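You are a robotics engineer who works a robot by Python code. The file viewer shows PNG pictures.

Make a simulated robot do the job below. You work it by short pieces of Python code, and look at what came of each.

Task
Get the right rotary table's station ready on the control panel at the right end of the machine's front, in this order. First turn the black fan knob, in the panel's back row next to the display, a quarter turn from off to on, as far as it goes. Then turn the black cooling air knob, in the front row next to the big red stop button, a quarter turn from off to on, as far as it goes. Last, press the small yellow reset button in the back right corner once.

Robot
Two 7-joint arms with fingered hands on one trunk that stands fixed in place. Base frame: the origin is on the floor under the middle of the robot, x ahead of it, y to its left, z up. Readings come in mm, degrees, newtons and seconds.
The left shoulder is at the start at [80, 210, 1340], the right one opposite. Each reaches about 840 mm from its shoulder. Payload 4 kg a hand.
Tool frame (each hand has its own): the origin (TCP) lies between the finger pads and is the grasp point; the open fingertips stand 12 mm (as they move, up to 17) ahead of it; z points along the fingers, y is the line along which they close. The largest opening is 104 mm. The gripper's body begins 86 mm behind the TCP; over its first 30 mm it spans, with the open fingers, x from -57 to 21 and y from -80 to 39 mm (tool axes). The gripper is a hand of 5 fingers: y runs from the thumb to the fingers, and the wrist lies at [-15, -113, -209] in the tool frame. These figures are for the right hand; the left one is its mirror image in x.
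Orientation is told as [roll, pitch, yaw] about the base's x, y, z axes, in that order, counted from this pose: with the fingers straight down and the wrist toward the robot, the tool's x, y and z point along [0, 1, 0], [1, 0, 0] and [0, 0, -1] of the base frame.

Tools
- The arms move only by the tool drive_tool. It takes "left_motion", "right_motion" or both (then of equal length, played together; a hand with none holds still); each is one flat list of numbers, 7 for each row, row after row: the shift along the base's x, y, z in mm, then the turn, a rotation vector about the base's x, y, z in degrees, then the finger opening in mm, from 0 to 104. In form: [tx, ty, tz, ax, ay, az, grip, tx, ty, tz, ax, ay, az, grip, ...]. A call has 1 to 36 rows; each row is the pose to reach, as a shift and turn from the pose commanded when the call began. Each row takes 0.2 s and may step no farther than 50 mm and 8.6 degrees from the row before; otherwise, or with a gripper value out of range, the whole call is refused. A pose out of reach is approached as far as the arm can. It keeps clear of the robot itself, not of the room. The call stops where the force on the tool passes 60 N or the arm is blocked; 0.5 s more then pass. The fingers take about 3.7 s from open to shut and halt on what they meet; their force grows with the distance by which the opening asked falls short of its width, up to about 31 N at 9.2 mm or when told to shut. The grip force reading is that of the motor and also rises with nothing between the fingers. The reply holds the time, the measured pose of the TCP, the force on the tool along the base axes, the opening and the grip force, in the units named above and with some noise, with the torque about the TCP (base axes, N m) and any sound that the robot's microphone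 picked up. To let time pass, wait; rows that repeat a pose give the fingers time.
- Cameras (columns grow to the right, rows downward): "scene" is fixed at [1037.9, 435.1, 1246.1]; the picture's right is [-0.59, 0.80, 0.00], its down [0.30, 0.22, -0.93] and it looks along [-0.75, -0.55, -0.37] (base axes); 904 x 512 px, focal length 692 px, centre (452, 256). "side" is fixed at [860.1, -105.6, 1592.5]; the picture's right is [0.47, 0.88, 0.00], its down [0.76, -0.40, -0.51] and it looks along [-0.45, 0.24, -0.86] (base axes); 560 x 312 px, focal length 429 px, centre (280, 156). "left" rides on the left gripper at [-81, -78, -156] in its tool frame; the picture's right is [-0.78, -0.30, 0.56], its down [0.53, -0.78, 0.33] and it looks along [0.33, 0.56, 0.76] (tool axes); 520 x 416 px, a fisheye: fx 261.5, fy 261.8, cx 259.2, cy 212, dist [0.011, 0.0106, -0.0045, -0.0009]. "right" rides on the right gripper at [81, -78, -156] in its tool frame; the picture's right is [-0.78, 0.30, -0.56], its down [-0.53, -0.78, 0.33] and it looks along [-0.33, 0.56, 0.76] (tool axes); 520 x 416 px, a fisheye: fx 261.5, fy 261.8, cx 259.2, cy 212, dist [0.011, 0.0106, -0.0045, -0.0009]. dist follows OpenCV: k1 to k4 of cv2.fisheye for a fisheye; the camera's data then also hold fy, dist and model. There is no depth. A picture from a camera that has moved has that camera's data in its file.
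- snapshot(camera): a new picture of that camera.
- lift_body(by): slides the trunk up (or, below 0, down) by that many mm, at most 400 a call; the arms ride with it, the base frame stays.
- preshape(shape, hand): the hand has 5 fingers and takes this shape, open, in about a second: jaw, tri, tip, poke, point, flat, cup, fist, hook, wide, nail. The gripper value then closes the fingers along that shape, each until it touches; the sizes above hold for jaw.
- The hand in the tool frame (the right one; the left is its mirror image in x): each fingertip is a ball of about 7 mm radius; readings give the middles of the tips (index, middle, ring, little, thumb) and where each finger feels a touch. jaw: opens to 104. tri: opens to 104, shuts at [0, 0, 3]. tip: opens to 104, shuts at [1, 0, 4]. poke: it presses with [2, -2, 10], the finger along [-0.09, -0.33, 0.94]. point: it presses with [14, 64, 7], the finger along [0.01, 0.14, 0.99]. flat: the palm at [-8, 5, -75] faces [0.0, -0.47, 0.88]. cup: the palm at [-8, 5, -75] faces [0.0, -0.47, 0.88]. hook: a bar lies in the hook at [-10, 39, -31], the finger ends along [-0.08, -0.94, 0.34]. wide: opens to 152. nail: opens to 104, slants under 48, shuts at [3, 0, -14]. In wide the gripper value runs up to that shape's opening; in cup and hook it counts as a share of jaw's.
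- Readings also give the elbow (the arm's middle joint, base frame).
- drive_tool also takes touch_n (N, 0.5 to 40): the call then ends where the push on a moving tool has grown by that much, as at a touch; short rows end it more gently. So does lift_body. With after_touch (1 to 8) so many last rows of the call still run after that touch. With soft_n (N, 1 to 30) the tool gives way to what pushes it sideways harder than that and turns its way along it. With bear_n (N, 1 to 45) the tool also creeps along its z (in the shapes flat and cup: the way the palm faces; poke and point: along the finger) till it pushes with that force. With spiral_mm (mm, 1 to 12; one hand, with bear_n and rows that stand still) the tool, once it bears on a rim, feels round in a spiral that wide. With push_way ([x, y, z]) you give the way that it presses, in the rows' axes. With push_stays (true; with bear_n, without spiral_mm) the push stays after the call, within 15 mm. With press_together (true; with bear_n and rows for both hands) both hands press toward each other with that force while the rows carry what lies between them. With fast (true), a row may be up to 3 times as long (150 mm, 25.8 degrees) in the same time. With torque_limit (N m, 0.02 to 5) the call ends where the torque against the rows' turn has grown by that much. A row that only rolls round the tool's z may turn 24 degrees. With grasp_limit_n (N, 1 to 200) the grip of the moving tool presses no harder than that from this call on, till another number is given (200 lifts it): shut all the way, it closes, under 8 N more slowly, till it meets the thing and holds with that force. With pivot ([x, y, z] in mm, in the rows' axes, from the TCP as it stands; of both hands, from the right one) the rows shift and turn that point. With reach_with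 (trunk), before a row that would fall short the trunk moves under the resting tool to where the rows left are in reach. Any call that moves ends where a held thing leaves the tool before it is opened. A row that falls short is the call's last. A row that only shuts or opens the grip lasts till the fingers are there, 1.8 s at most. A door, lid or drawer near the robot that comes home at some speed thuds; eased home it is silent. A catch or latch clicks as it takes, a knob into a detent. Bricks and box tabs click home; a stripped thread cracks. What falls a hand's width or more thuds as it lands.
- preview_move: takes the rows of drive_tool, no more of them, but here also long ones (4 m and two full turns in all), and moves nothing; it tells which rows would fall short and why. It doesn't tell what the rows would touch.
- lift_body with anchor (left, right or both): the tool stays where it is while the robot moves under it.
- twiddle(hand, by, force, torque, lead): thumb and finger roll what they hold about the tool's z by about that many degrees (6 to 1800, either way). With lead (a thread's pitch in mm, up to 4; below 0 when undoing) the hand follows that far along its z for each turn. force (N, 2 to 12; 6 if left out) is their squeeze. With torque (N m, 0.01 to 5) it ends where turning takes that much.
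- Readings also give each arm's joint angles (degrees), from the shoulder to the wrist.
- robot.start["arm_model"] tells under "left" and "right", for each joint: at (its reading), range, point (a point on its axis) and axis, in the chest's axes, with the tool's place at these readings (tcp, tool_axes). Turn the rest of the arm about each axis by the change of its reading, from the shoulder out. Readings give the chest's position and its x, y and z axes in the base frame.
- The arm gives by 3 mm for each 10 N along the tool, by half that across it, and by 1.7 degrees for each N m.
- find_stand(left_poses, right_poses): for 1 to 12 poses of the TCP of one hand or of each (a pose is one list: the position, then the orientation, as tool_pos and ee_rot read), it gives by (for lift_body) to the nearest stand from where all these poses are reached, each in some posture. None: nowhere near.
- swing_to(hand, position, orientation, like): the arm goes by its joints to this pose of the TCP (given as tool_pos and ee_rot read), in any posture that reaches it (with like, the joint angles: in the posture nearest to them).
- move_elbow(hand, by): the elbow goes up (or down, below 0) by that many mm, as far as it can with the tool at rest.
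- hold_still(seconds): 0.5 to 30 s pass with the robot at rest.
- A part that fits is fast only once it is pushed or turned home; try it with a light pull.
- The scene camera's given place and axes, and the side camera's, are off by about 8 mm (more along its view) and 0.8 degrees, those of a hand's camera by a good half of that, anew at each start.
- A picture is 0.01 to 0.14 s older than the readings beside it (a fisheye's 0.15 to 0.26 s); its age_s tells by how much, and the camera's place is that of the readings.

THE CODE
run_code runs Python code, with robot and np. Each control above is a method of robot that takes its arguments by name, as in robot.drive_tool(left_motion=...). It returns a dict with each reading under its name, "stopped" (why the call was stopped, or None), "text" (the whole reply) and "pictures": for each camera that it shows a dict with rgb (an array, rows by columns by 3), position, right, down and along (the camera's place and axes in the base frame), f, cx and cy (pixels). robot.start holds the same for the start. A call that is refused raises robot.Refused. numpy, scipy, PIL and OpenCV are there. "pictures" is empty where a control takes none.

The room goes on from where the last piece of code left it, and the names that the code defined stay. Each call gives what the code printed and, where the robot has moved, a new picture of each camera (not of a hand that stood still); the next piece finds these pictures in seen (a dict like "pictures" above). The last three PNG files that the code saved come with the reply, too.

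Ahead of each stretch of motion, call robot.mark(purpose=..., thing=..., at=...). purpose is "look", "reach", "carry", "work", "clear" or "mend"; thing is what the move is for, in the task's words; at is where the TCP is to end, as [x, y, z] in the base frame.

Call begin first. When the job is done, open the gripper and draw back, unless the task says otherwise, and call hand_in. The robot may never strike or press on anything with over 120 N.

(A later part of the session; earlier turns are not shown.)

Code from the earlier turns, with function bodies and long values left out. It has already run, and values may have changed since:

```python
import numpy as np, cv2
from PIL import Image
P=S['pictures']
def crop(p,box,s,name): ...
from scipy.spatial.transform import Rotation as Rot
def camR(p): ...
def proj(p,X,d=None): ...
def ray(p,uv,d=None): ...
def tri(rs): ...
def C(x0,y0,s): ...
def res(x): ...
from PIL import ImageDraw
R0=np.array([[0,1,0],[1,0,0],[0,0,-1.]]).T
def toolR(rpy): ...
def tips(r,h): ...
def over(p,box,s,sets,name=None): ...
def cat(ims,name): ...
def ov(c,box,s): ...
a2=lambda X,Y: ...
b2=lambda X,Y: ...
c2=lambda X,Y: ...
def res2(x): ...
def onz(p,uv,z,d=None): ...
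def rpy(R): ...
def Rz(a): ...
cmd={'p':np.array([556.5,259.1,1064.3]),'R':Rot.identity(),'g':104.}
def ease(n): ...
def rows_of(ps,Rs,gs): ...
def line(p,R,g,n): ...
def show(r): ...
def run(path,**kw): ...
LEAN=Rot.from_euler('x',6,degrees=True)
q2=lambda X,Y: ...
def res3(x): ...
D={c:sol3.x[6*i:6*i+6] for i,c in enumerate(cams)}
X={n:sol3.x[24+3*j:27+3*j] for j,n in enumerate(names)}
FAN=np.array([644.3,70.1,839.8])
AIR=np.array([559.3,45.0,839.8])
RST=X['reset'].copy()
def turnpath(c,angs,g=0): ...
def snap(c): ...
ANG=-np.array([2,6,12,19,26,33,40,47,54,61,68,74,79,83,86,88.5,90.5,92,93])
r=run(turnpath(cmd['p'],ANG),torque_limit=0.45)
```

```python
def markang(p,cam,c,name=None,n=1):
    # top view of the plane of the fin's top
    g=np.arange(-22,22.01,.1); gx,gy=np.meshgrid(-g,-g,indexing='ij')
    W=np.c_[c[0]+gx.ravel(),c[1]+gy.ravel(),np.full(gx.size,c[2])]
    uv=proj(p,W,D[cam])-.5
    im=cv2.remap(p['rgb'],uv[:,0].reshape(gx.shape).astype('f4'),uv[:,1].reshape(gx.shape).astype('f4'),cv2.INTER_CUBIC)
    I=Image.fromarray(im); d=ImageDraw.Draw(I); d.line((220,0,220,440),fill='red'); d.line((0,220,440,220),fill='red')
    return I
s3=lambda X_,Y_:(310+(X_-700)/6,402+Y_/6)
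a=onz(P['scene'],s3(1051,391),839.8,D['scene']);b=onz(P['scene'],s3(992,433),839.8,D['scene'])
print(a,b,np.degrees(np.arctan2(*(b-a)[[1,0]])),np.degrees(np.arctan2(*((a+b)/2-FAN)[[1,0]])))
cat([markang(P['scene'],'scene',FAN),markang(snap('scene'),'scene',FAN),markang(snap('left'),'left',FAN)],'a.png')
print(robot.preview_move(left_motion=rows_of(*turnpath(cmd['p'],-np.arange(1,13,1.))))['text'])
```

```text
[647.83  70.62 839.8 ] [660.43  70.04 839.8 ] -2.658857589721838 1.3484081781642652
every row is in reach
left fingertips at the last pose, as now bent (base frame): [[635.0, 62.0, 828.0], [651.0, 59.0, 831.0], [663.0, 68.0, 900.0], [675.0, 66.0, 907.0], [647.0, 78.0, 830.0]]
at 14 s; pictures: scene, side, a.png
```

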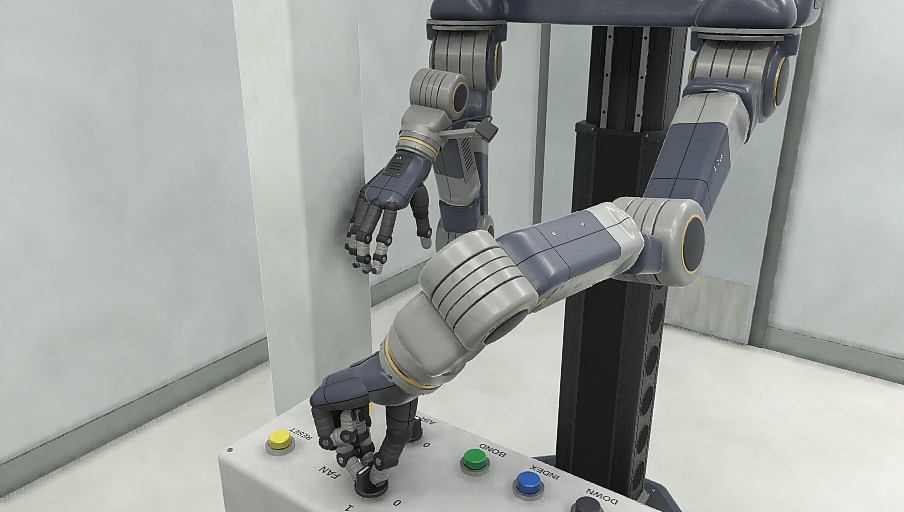

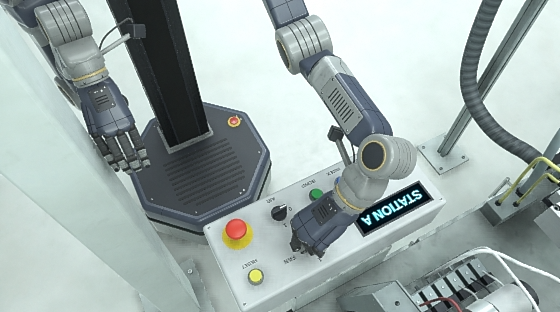

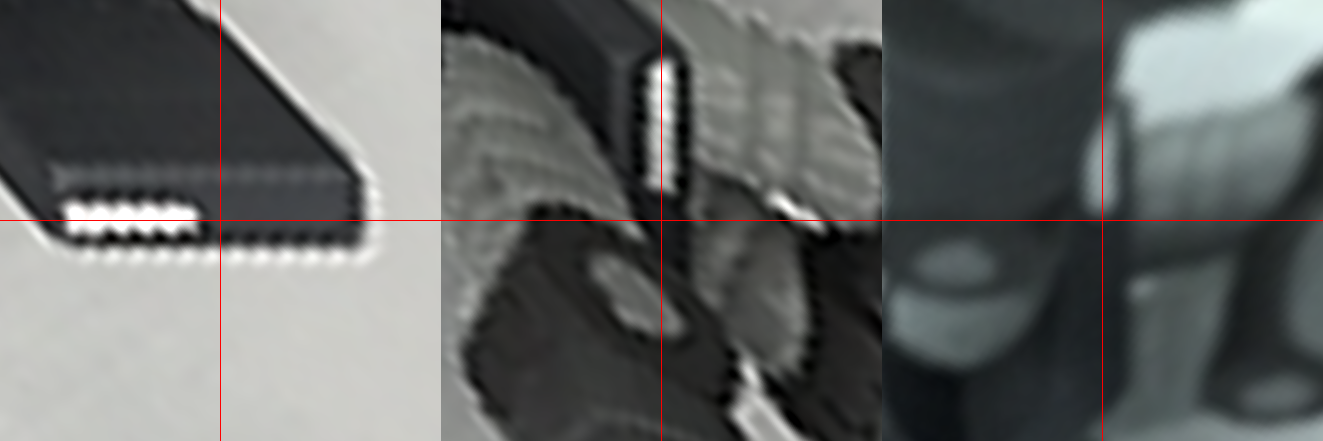

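```python
def sm(t): t=np.clip(t,0,1); return t*t*(3-2*t)
p0=cmd['p'].copy(); p1=np.array([559.3,44.6,834.])
n=21; k=np.arange(1,n+1)
w=np.array([0,0,.3,.65,1,1,1,1,1,1,1,1,1,1,1,.65,.3,0,0,0,0]); s=np.cumsum(w)/w.sum()
h=36*np.minimum(sm(k/4.),sm((n-k)/6.5))
h=36*np.minimum(np.interp(k,[0,1,2,3,4],[0,.3,.7,.92,1]),sm((n-k)/6.5))
ps=[p0+(p1-p0)*a+[0,0,b] for a,b in zip(s,h)]; Rs=[Rz(-93*(1-a))*LEAN for a in s]
path=([p0]+ps,[cmd['R']]+Rs,[24]*(n+1))
print(np.c_[s,h].T)
pv=robot.preview_move(left_motion=rows_of(*path)); print(pv['text'])
if 'every row is in reach' in pv['text']:
    robot.mark(purpose='clear',thing='black fan knob',at=[float(v) for v in p0])
    r=run(([p0],[cmd['R']],[24]))
    if r['left_finger_gap']>20:
        robot.mark(purpose='reach',thing='black cooling air knob',at=[float(v) for v in p1])
        r=run((ps,Rs,[24]*n))
        sn=snap('scene')
        cat([over(snap('left'),(200,190,340,330),5,[]),over(sn,(340,382,470,512),5,[]),markang(sn,'scene',FAN)],'a.png')
```

```text
[[ 0.    0.    0.02  0.07  0.15  0.23  0.31  0.38  0.46  0.54  0.62  0.69
   0.77  0.85  0.93  0.98  1.    1.    1.    1.    1.  ]
 [10.8  25.2  33.12 36.   36.   36.   36.   36.   36.   36.   36.   36.
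  36.   36.   35.39 31.13 24.12 15.93  8.13  2.29  0.  ]]
every row is in reach
left fingertips at the last pose, as now bent (base frame): [[569.0, 36.0, 828.0], [568.0, 52.0, 831.0], [556.0, 62.0, 900.0], [555.0, 73.0, 907.0], [551.0, 44.0, 830.0]]
t: 15.3
left_tool_pos: [645.0, 70.9, 831.7]
left_ee_rot: [6.0, -0.2, -93.0]
left_ft_force: [-0.5, 0.8, 0.2]
left_mean force: [0.04, 0.19, 0.92]
left_wrist_torque: [-0.03, 0.01, -0.01]
left_finger_gap: 23.5
left_grasp_force: 0.1
left_shape: tri
left_fingertips: [[-7.6, 18.5, 4.4], [8.6, 19.2, 4.1], [24.8, -5.9, -57.0], [35.9, -7.4, -64.1], [0.4, -19.8, 3.4]]
left_joint angles: [-0.3, 65.3, -9.0, 29.2, 45.2, -87.3, -89.8]
left_elbow: [343.9, 209.4, 1001.1]
left joints allow a turn about the tool's z of: [10.0, -180.0]
trunk travel left (down, up): [-520.0, 320.0]
chest position: [2.1, 0.8, 1145.1]
stopped: None
t: 20.0
left_tool_pos: [558.9, 44.8, 833.9]
left_ee_rot: [6.0, -0.1, 0.0]
left_ft_force: [0.5, 0.5, -0.4]
left_wrist_torque: [-0.03, 0.0, 0.03]
left_finger_gap: 23.6
left_grasp_force: 0.1
left_shape: tri
left_fingertips: [[-7.6, 18.5, 4.4], [8.6, 19.2, 4.1], [24.8, -7.4, -55.8], [37.6, -7.7, -61.9], [0.4, -19.8, 3.4]]
left_joint angles: [-16.8, 33.7, -12.5, 85.1, -14.6, -87.2, 23.7]
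left_elbow: [223.8, 173.2, 883.0]
left joints allow a turn about the tool's z of: [140.0, -110.0]
trunk travel left (down, up): [-520.0, 320.0]
chest position: [1.8, -1.2, 1145.5]
stopped: None
at 20 s; pictures: scene, left, side, a.png
```

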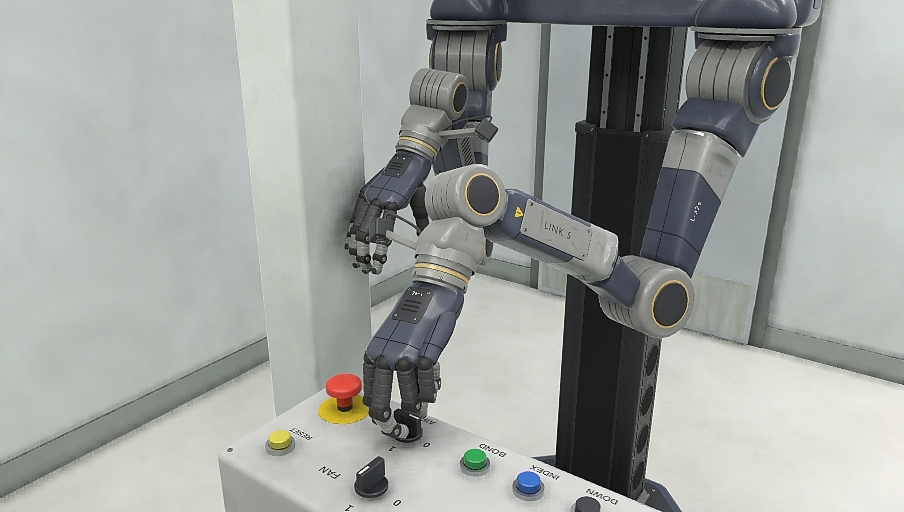

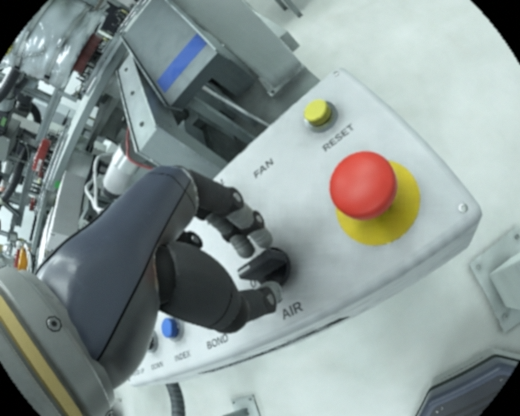

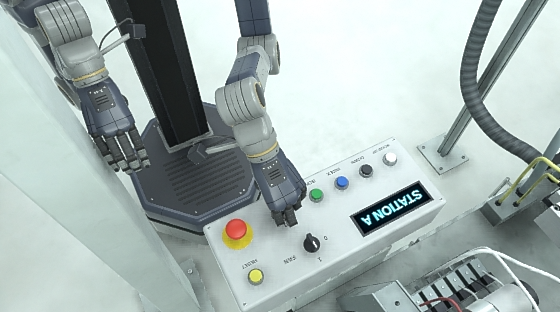

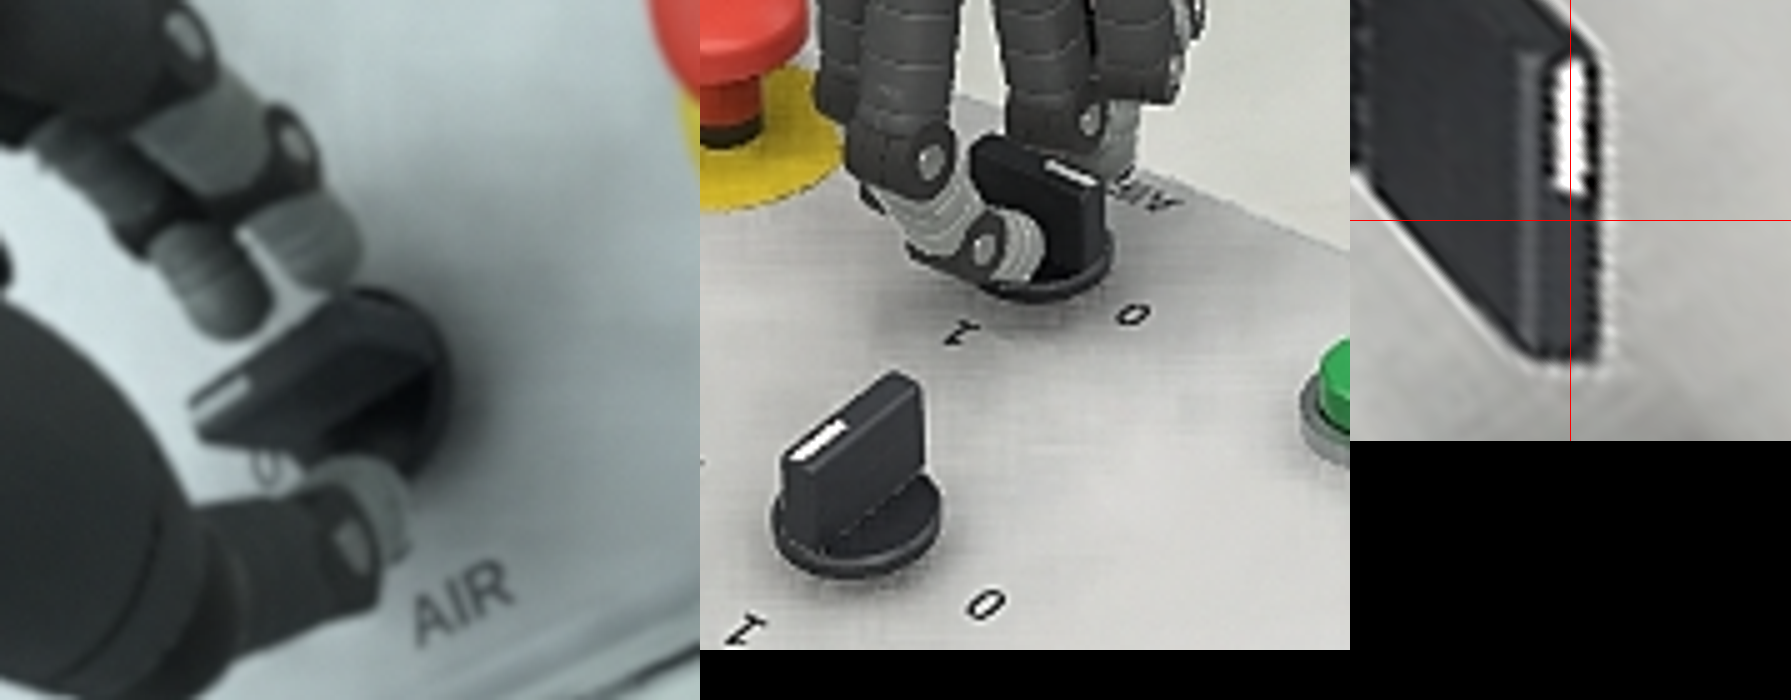

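```python
pv=robot.preview_move(left_motion=rows_of(*turnpath(cmd['p'],ANG))); print(pv['text'])
r=run(([cmd['p']],[cmd['R']],[0]),grasp_limit_n=22)
t=r.get('left_touch'); print(t)
if 'every row is in reach' in pv['text'] and r['left_finger_gap']>1.5 and np.linalg.norm(r['left_ft_force'])<8:
    robot.mark(purpose='work',thing='black cooling air knob',at=[559.3,45.8,834])
    r=run(turnpath(cmd['p']+[.5,.6,0],ANG),torque_limit=0.45)
sn=snap('scene')
cat([over(snap('left'),(200,190,340,330),5,[]),over(sn,(320,352,450,482),5,[]),markang(sn,'scene',AIR)],'a.png')
```

```text
every row is in reach
left fingertips at the last pose, as now bent (base frame): [[551.0, 25.0, 828.0], [568.0, 24.0, 830.0], [579.0, 50.0, 891.0], [591.0, 50.0, 898.0], [561.0, 64.0, 830.0]]
t: 21.7
left_tool_pos: [560.3, 44.1, 832.9]
left_ee_rot: [6.0, -0.2, 0.1]
left_ft_force: [3.7, 0.4, 0.1]
left_mean force: [2.11, 0.37, 0.05]
left_wrist_torque: [0.0, -0.11, 0.08]
left_finger_gap: 2.2
left_grasp_force: 21.9
left_shape: tri
left_fingertips: [[-12.5, 6.7, 4.5], [8.3, 8.7, 3.6], [24.8, -7.3, -60.7], [36.4, -7.2, -67.6], [-0.1, -10.0, 1.9]]
left_touch: [[-12.3, 3.1, 4.6], [9.3, 4.6, 4.5], -, -, [-0.6, -4.7, 2.2]]
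left_joint angles: [-16.7, 33.8, -12.4, 85.1, -14.7, -87.1, 23.8]
left_elbow: [223.8, 173.2, 883.0]
left joints allow a turn about the tool's z of: [140.0, -110.0]
trunk travel left (down, up): [-520.0, 320.0]
chest position: [3.6, -0.2, 1144.8]
stopped: None
[[-12.3, 3.1, 4.6], [9.3, 4.6, 4.5], None, None, [-0.6, -4.7, 2.2]]
t: 25.8
left_tool_pos: [559.9, 43.9, 833.0]
left_ee_rot: [5.9, -0.3, -92.4]
left_ft_force: [0.6, -3.1, 0.8]
left_wrist_torque: [-0.09, 0.01, 0.2]
left_finger_gap: 1.7
left_grasp_force: 22.5
left_shape: tri
left_fingertips: [[-11.2, 8.0, 4.7], [8.8, 8.2, 4.0], [25.0, -3.5, -65.8], [37.7, -5.5, -70.2], [-0.1, -10.0, 1.9]]
left_touch: [[-9.9, 4.1, 4.8], [8.0, 4.5, 4.2], -, -, [0.4, -5.1, 2.8]]
left_joint angles: [0.9, 46.7, -12.9, 63.5, 46.1, -95.3, -75.2]
left_elbow: [285.9, 215.8, 924.8]
left joints allow a turn about the tool's z of: [80.0, -240.0]
trunk travel left (down, up): [-520.0, 320.0]
chest position: [3.2, -0.3, 1144.9]
heard: click
stopped: None
at 26 s; pictures: scene, left, side, a.png
```

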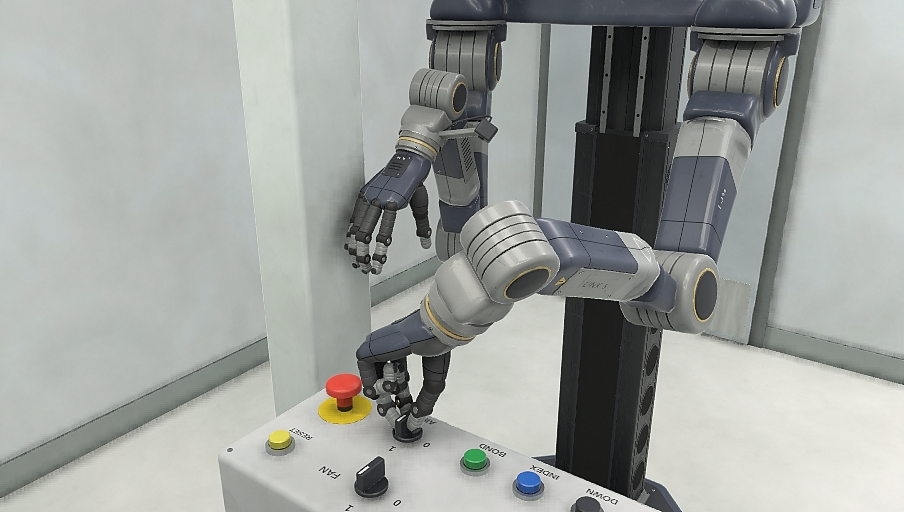

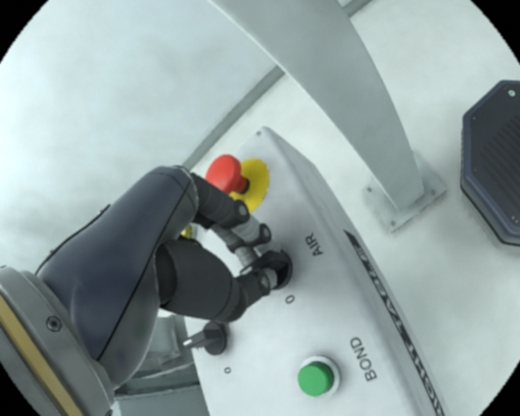

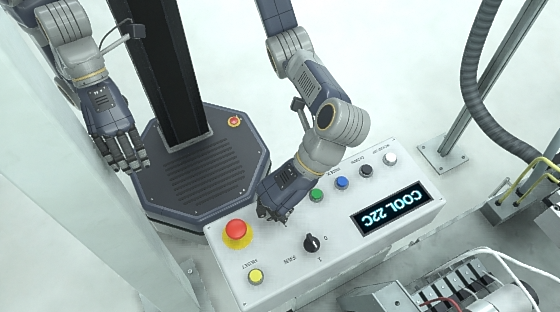

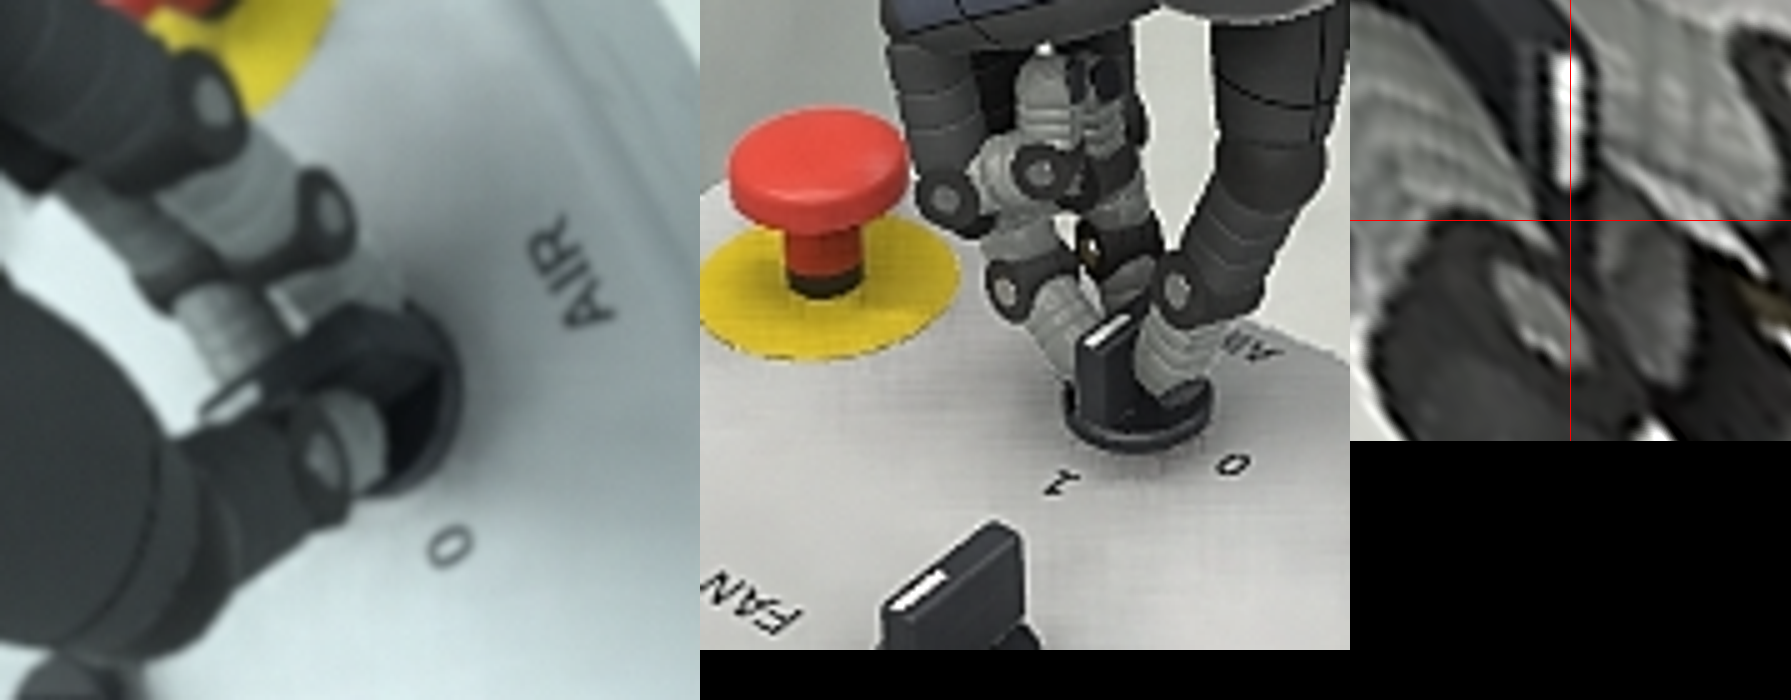

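```python
RP=Rot.from_euler('xyz',[0,-10,-55],degrees=True)
tipoff=RP.as_matrix()@R0@np.array([-2,-2,10.]); print(tipoff)
p0=cmd['p'].copy(); p1=RST-tipoff; p1[2]=868
n=11;k=np.arange(1,n+1)
w=np.array([0,0,.3,.7,1,1,1,1,.8,.5,.2]); s=np.cumsum(w)/w.sum()
z=np.interp(k,[0,1,2,3,4,7,11],[834,845,860,870,875,876,868])
rv=(RP*cmd['R'].inv()).as_rotvec()
ps=[np.r_[(p0+(p1-p0)*a)[:2],b] for a,b in zip(s,z)]; Rs=[Rot.from_rotvec(rv*a)*cmd['R'] for a in s]
pv=robot.preview_move(left_motion=rows_of(ps+[np.r_[p1[:2],822]],Rs+[RP],[22]*(n+1))); print(pv['text'])
if 'every row is in reach' in pv['text']:
    robot.mark(purpose='clear',thing='black cooling air knob',at=[float(v) for v in p0])
    r=run(([p0],[cmd['R']],[22]))
    if r['left_finger_gap']>18:
        robot.mark(purpose='reach',thing='small yellow reset button',at=[float(v) for v in p1])
        r=run((ps,Rs,[22]*n))
        if r['stopped'] is None:
            r=robot.preshape(shape='poke',hand='left'); show(r); print(tips(r,'left'))
            sl=snap('left');sn=snap('scene');T3=tips(r,'left')
            cat([over(sl,(190,170,350,330),5,[(proj(sl,RST,D['left']),'red',3),(proj(sl,T3,D['left']),'lime',3)]),over(sn,(230,330,390,490),5,[(proj(sn,RST,D['scene']),'red',3),(proj(sn,T3,D['scene']),'lime',3)])],'a.png')
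```

```text
[ -1.77  -0.96 -10.2 ]
every row is in reach
left fingertips at the last pose, as now bent (base frame): [[648.0, -63.0, 817.0], [663.0, -52.0, 818.0], [663.0, -23.0, 885.0], [672.0, -14.0, 889.0], [646.0, -42.0, 817.0]]
t: 27.3
left_tool_pos: [560.6, 45.8, 832.0]
left_ee_rot: [6.0, -0.1, -93.1]
left_ft_force: [-0.7, 0.3, -0.1]
left_mean force: [0.12, -0.72, 0.4]
left_wrist_torque: [-0.03, 0.0, 0.04]
left_finger_gap: 23.0
left_grasp_force: 0.1
left_shape: tri
left_fingertips: [[-9.2, 18.1, 4.2], [7.7, 18.1, 3.6], [25.9, -7.7, -57.8], [37.4, -7.9, -63.0], [-0.3, -19.0, 3.2]]
left_joint angles: [0.9, 46.8, -13.0, 63.3, 46.1, -95.6, -75.7]
left_elbow: [285.9, 215.8, 924.8]
left joints allow a turn about the tool's z of: [80.0, -240.0]
trunk travel left (down, up): [-520.0, 320.0]
chest position: [3.1, 0.2, 1144.8]
stopped: None
t: 29.9
left_tool_pos: [650.4, -52.2, 868.0]
left_ee_rot: [-0.3, -9.9, -55.2]
left_ft_force: [0.3, -0.6, -0.1]
left_wrist_torque: [0.01, -0.01, -0.02]
left_finger_gap: 23.0
left_grasp_force: 0.1
left_shape: tri
left_fingertips: [[-9.2, 18.1, 4.2], [7.7, 18.1, 3.6], [25.5, -8.1, -55.3], [36.0, -9.0, -62.5], [-0.3, -19.0, 3.2]]
left_joint angles: [-11.3, 54.4, -7.6, 51.7, 35.3, -68.3, -39.3]
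left_elbow: [308.0, 167.7, 956.5]
left joints allow a turn about the tool's z of: [40.0, -120.0]
trunk travel left (down, up): [-520.0, 320.0]
chest position: [3.3, -0.2, 1144.9]
stopped: None
t: 31.5
left_tool_pos: [650.2, -51.9, 868.1]
left_ee_rot: [-0.1, -9.9, -55.2]
left_ft_force: [0.2, -0.1, 0.7]
left_wrist_torque: [0.02, 0.0, 0.04]
left_finger_gap: 0.0
left_grasp_force: 0.1
left_shape: poke
left_fingertips: [[-2.1, 4.4, 3.9], [9.3, -4.2, -42.5], [25.6, -7.6, -49.0], [38.3, -8.2, -54.8], [-9.8, 0.4, -38.0]]
left_joint angles: [-11.2, 54.3, -7.6, 51.8, 35.3, -68.3, -39.4]
left_elbow: [307.7, 167.8, 954.4]
trunk travel left (down, up): [-520.0, 320.0]
chest position: [3.2, -0.1, 1144.9]
stopped: None
[[651.33 -57.21 865.02]
 [651.37 -37.15 909.23]
 [662.22 -24.18 915.02]
 [671.75 -15.63 920.61]
 [638.7  -52.41 905.62]]
at 31 s; pictures: scene, left, side, a.png
```

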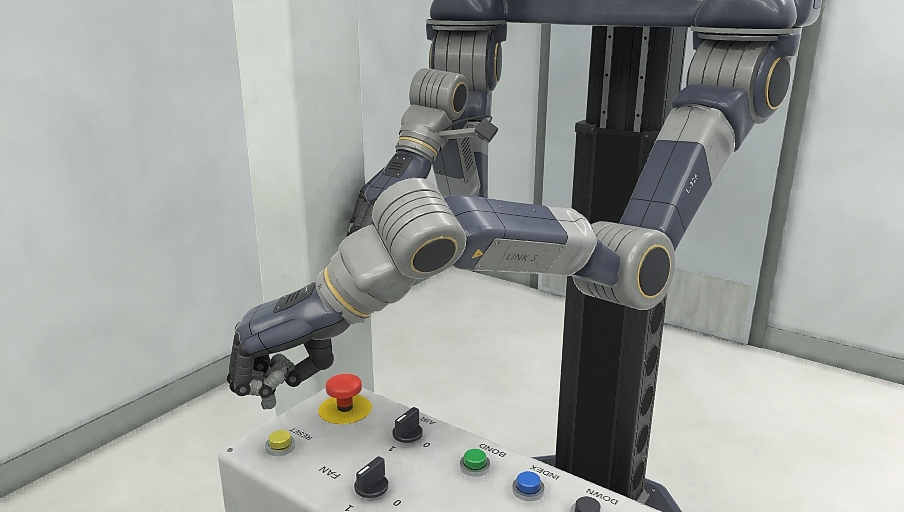

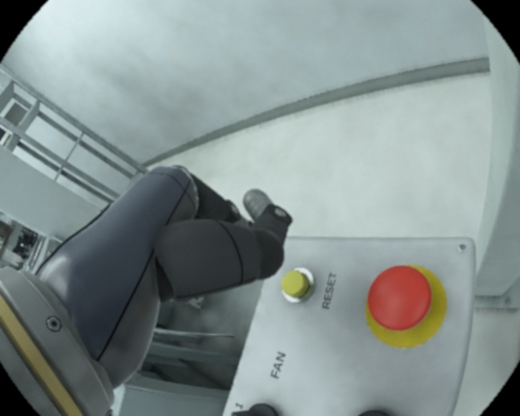

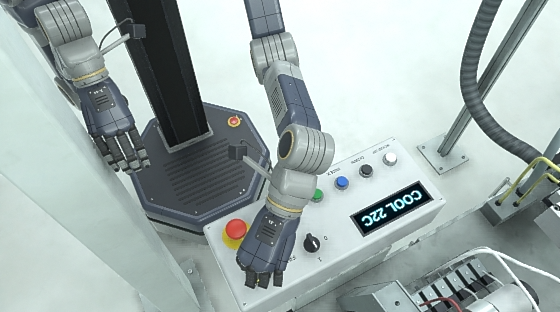

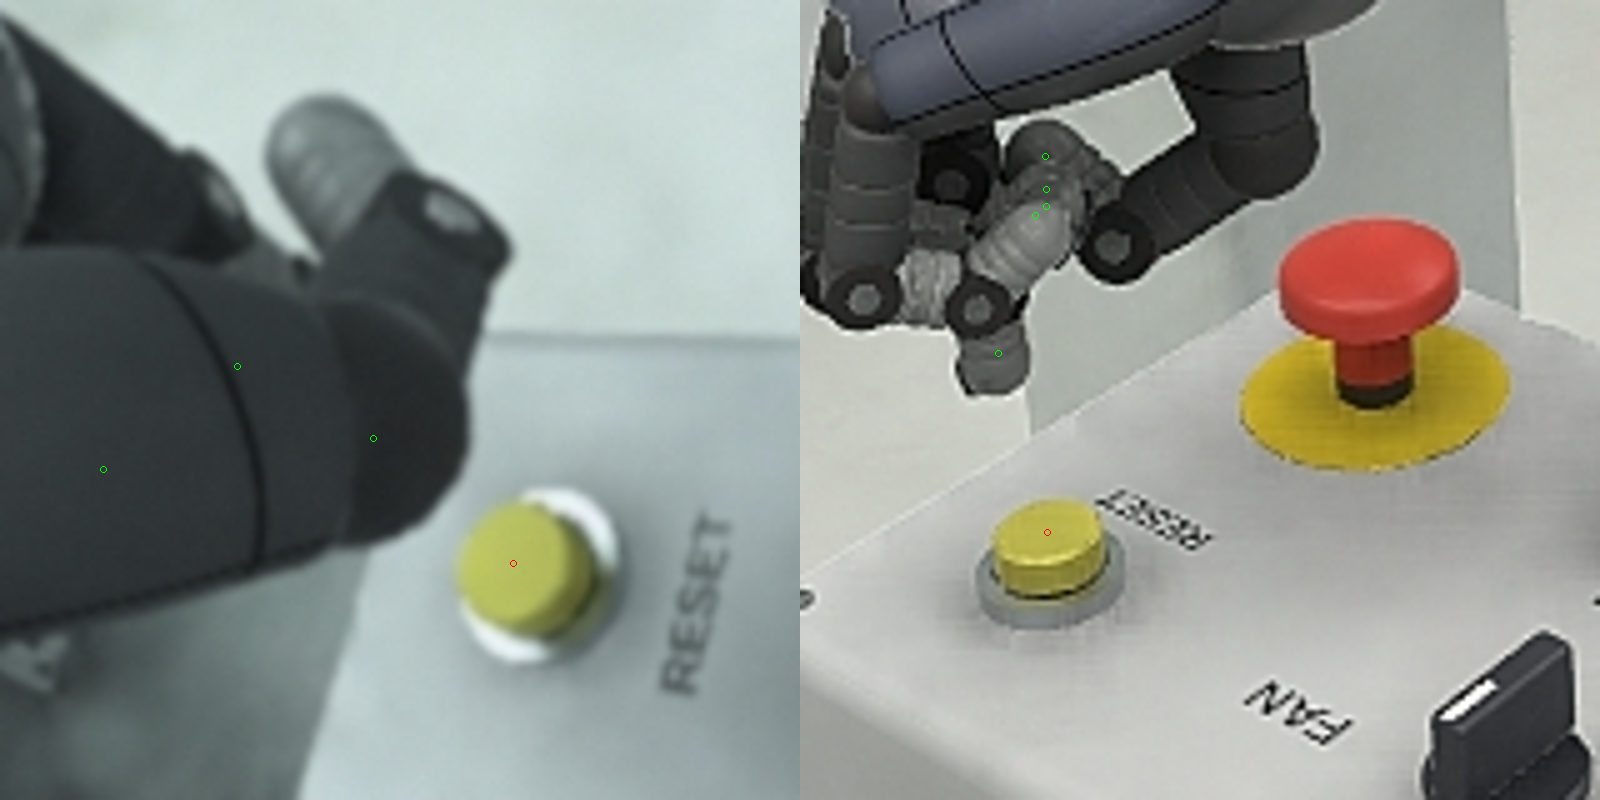

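```python
p0=cmd['p'].copy()
dz=[-4,-9,-14,-19,-24,-28,-31,-33,-34.5,-36,-37.2,-38.4,-39.6,-40.8,-42,-43,-44]
ps=[p0+np.array([-.5,6,0])*min(1,-d/24)+[0,0,d] for d in dz]
robot.mark(purpose='work',thing='small yellow reset button',at=[float(v) for v in ps[-4]])
r=run((ps,[RP]*len(ps),[0]*len(ps)),touch_n=9)
print(tips(r,'left')[0])
sn=snap('scene')
cat([over(sn,(235,385,335,475),7,[]),over(snap('side'),(335,165,450,250),6,[]).rotate(180)],'a.png')
```

```text
t: 35.3
left_tool_pos: [651.9, -44.6, 831.1]
left_ee_rot: [0.0, -10.6, -55.1]
left_ft_force: [-1.7, 0.1, 2.8]
left_wrist_torque: [-0.02, 0.01, 0.02]
left_finger_gap: 0.0
left_grasp_force: 0.0
left_shape: poke
left_fingertips: [[-2.2, 0.3, 3.1], [9.2, -4.7, -46.7], [24.4, -7.2, -54.1], [36.6, -7.5, -62.1], [-7.0, -3.0, -41.0]]
left_touch: [[-4.5, 2.9, 11.0], -, -, -, -]
left_joint angles: [-10.7, 51.1, -7.0, 49.9, 36.7, -64.0, -43.4]
left_elbow: [298.0, 171.2, 941.6]
left joints allow a turn about the tool's z of: [40.0, -120.0]
trunk travel left (down, up): [-520.0, 320.0]
chest position: [2.6, 0.3, 1145.5]
heard: click
stopped in row 16 (left hand): the force on the tool changed by as much as was asked; the commanded pose now lies on the row's line, as far along as the tool got
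stopped: stopped in row 16 (left hand): the force on the tool changed by as much as was asked; the commanded pose now lies on the row's line, as far along as the tool got
[650.59 -46.57 828.11]
at 35 s; pictures: scene, left, side, a.png
```

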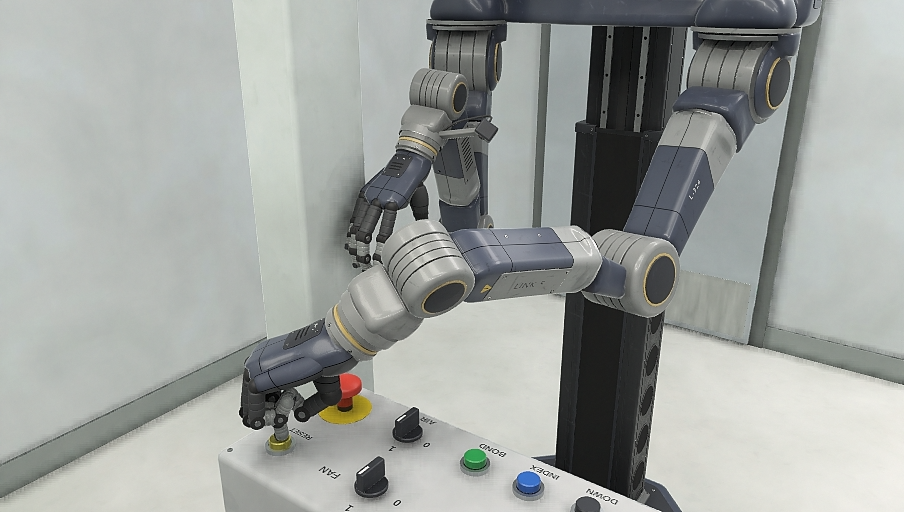

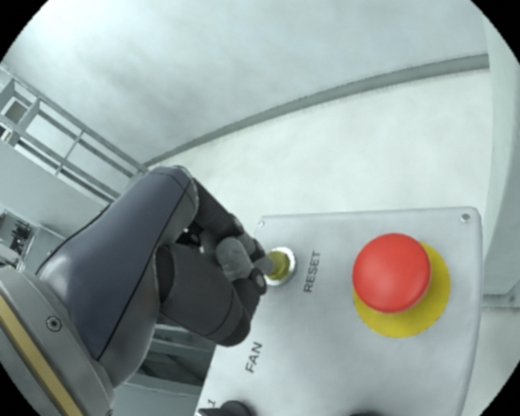

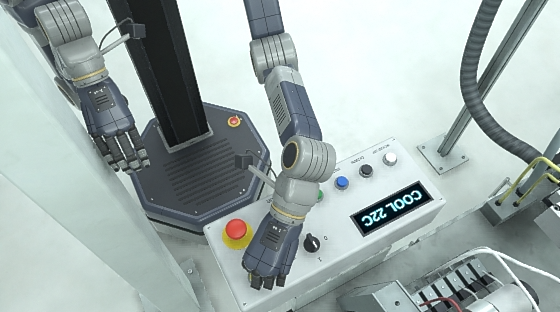

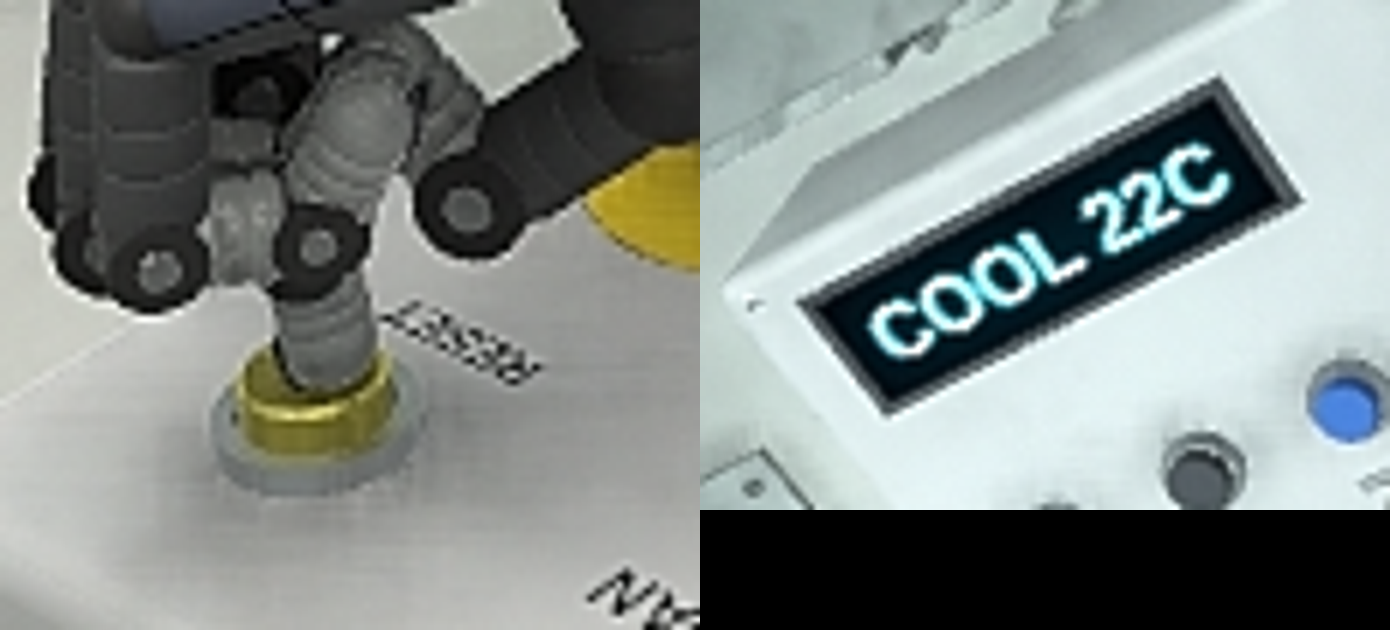

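```python
p0=cmd['p'].copy(); p1=np.array([570,40,970.]); n=8;k=np.arange(1,n+1)
s=sm((k-2)/6.); hz=np.interp(k,[0,1,2,3,4,5,6,7,8],[0,.09,.27,.48,.68,.83,.93,.98,1])
ps=[np.r_[(p0+(p1-p0)*a)[:2],p0[2]+(p1[2]-p0[2])*b] for a,b in zip(s,hz)]
path=(ps,[cmd['R']]*n,[0]*n)
pv=robot.preview_move(left_motion=rows_of(*path)); print(pv['text'])
if 'every row is in reach' in pv['text']:
    robot.mark(purpose='clear',thing='small yellow reset button',at=[float(v) for v in p1])
    r=run(path)
    r=robot.preshape(shape='jaw',hand='left'); show(r)
    sn=snap('scene');ss=snap('side')
    cat([over(P['scene'],(240,360,560,512),3,[]),over(sn,(240,360,560,512),3,[])],'a.png')
    cat([markang(sn,'scene',FAN),markang(sn,'scene',AIR),over(ss,(335,165,450,250),5,[]).rotate(180)],'b.png')
```

```text
every row is in reach
left fingertips at the last pose, as now bent (base frame): [[568.0, 39.0, 967.0], [570.0, 56.0, 1016.0], [580.0, 69.0, 1023.0], [589.0, 78.0, 1030.0], [558.0, 45.0, 1010.0]]
t: 37.3
left_tool_pos: [570.3, 41.7, 971.3]
left_ee_rot: [-0.1, -10.1, -55.1]
left_ft_force: [-0.3, -0.6, -0.3]
left_wrist_torque: [-0.02, 0.0, 0.01]
left_finger_gap: 0.0
left_grasp_force: 0.2
left_shape: poke
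left_fingertips: [[-1.8, 1.7, 3.4], [9.2, -4.7, -46.7], [24.4, -7.2, -54.1], [36.6, -7.5, -62.1], [-5.3, -3.0, -41.0]]
left_joint angles: [-1.6, 49.4, -5.3, 84.9, 37.7, -96.1, -31.5]
left_elbow: [294.7, 205.1, 935.5]
left joints allow a turn about the tool's z of: [100.0, -180.0]
trunk travel left (down, up): [-520.0, 320.0]
chest position: [3.0, 0.7, 1145.6]
stopped: None
t: 38.2
left_tool_pos: [570.1, 41.4, 971.1]
left_ee_rot: [-0.1, -10.0, -55.2]
left_ft_force: [-0.5, -0.1, -0.3]
left_wrist_torque: [0.04, -0.01, -0.02]
left_finger_gap: 100.1
left_grasp_force: 0.0
left_shape: jaw
left_fingertips: [[-6.1, 54.3, 4.0], [12.6, 57.0, 5.4], [28.5, 50.1, 2.4], [42.8, 47.1, -15.2], [-0.5, -57.1, 1.9]]
left_joint angles: [-1.6, 49.5, -5.3, 84.8, 37.8, -96.2, -31.5]
left_elbow: [294.7, 205.1, 935.5]
trunk travel left (down, up): [-520.0, 320.0]
chest position: [3.0, 0.6, 1145.6]
stopped: None
at 38 s; pictures: scene, left, side, a.png, b.png
```

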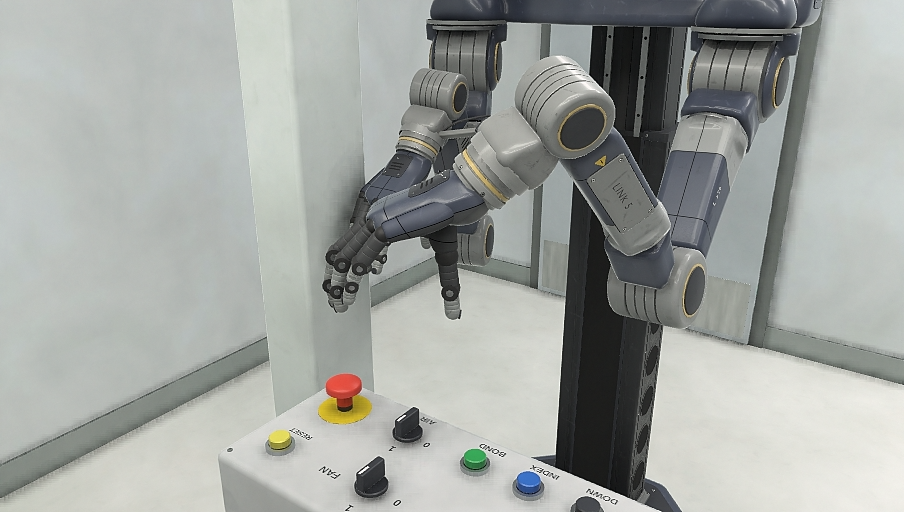

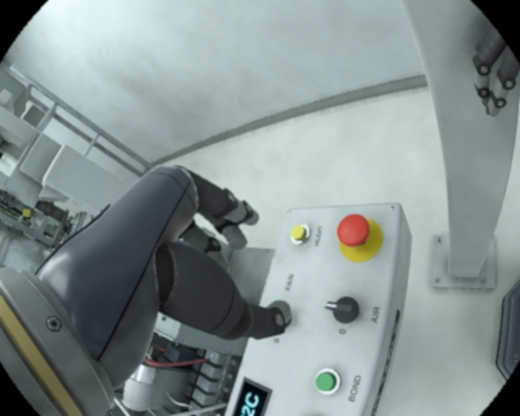

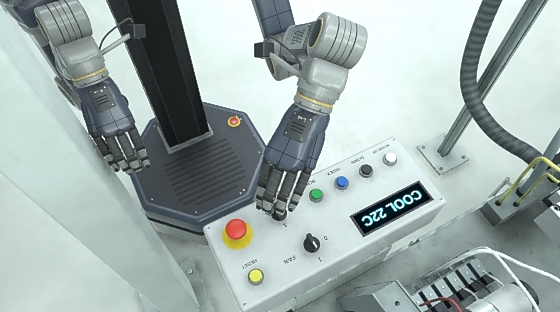

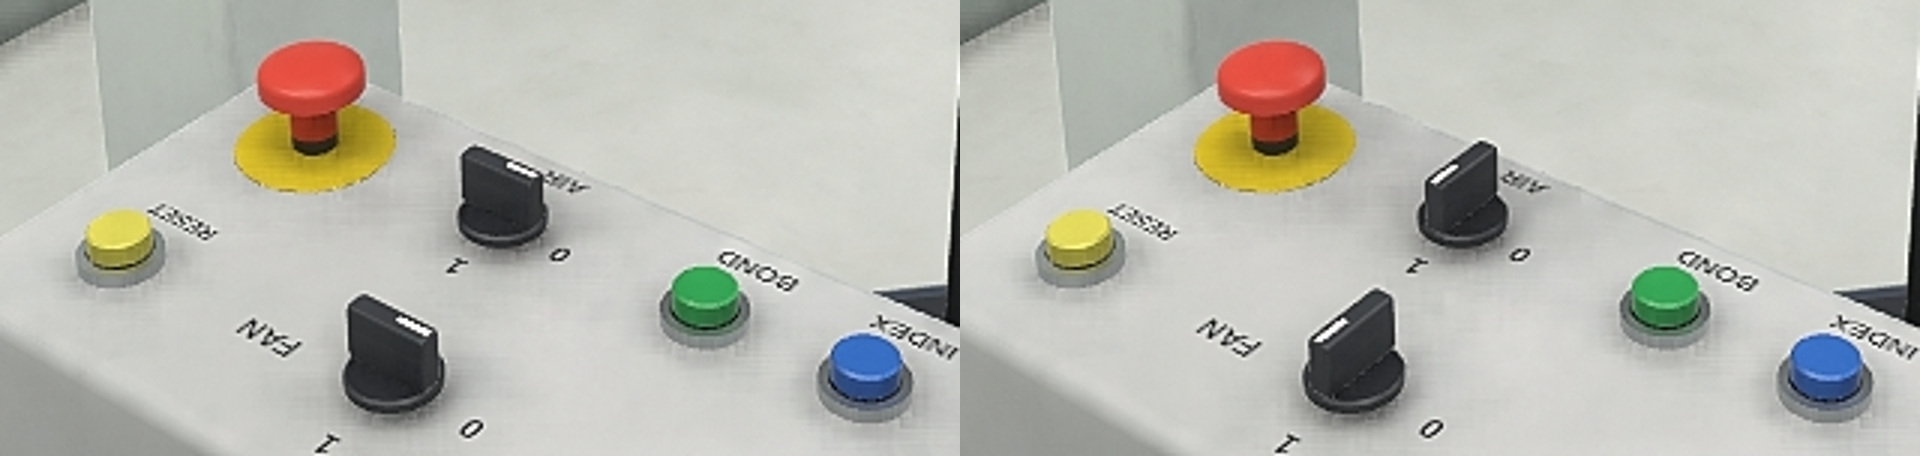

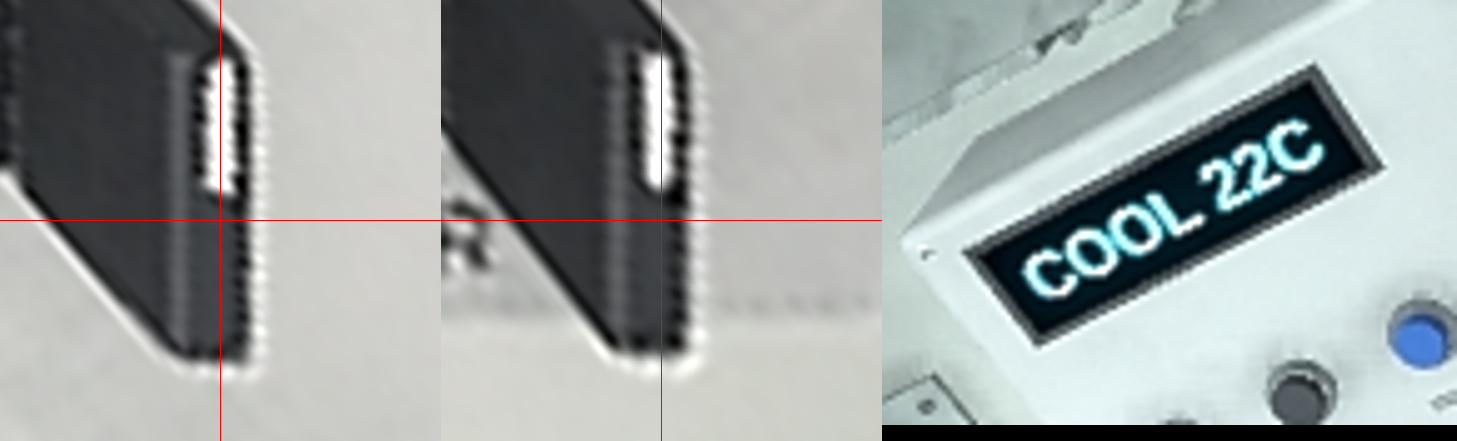

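Request:
hand_in()

```text
Handed in.
```

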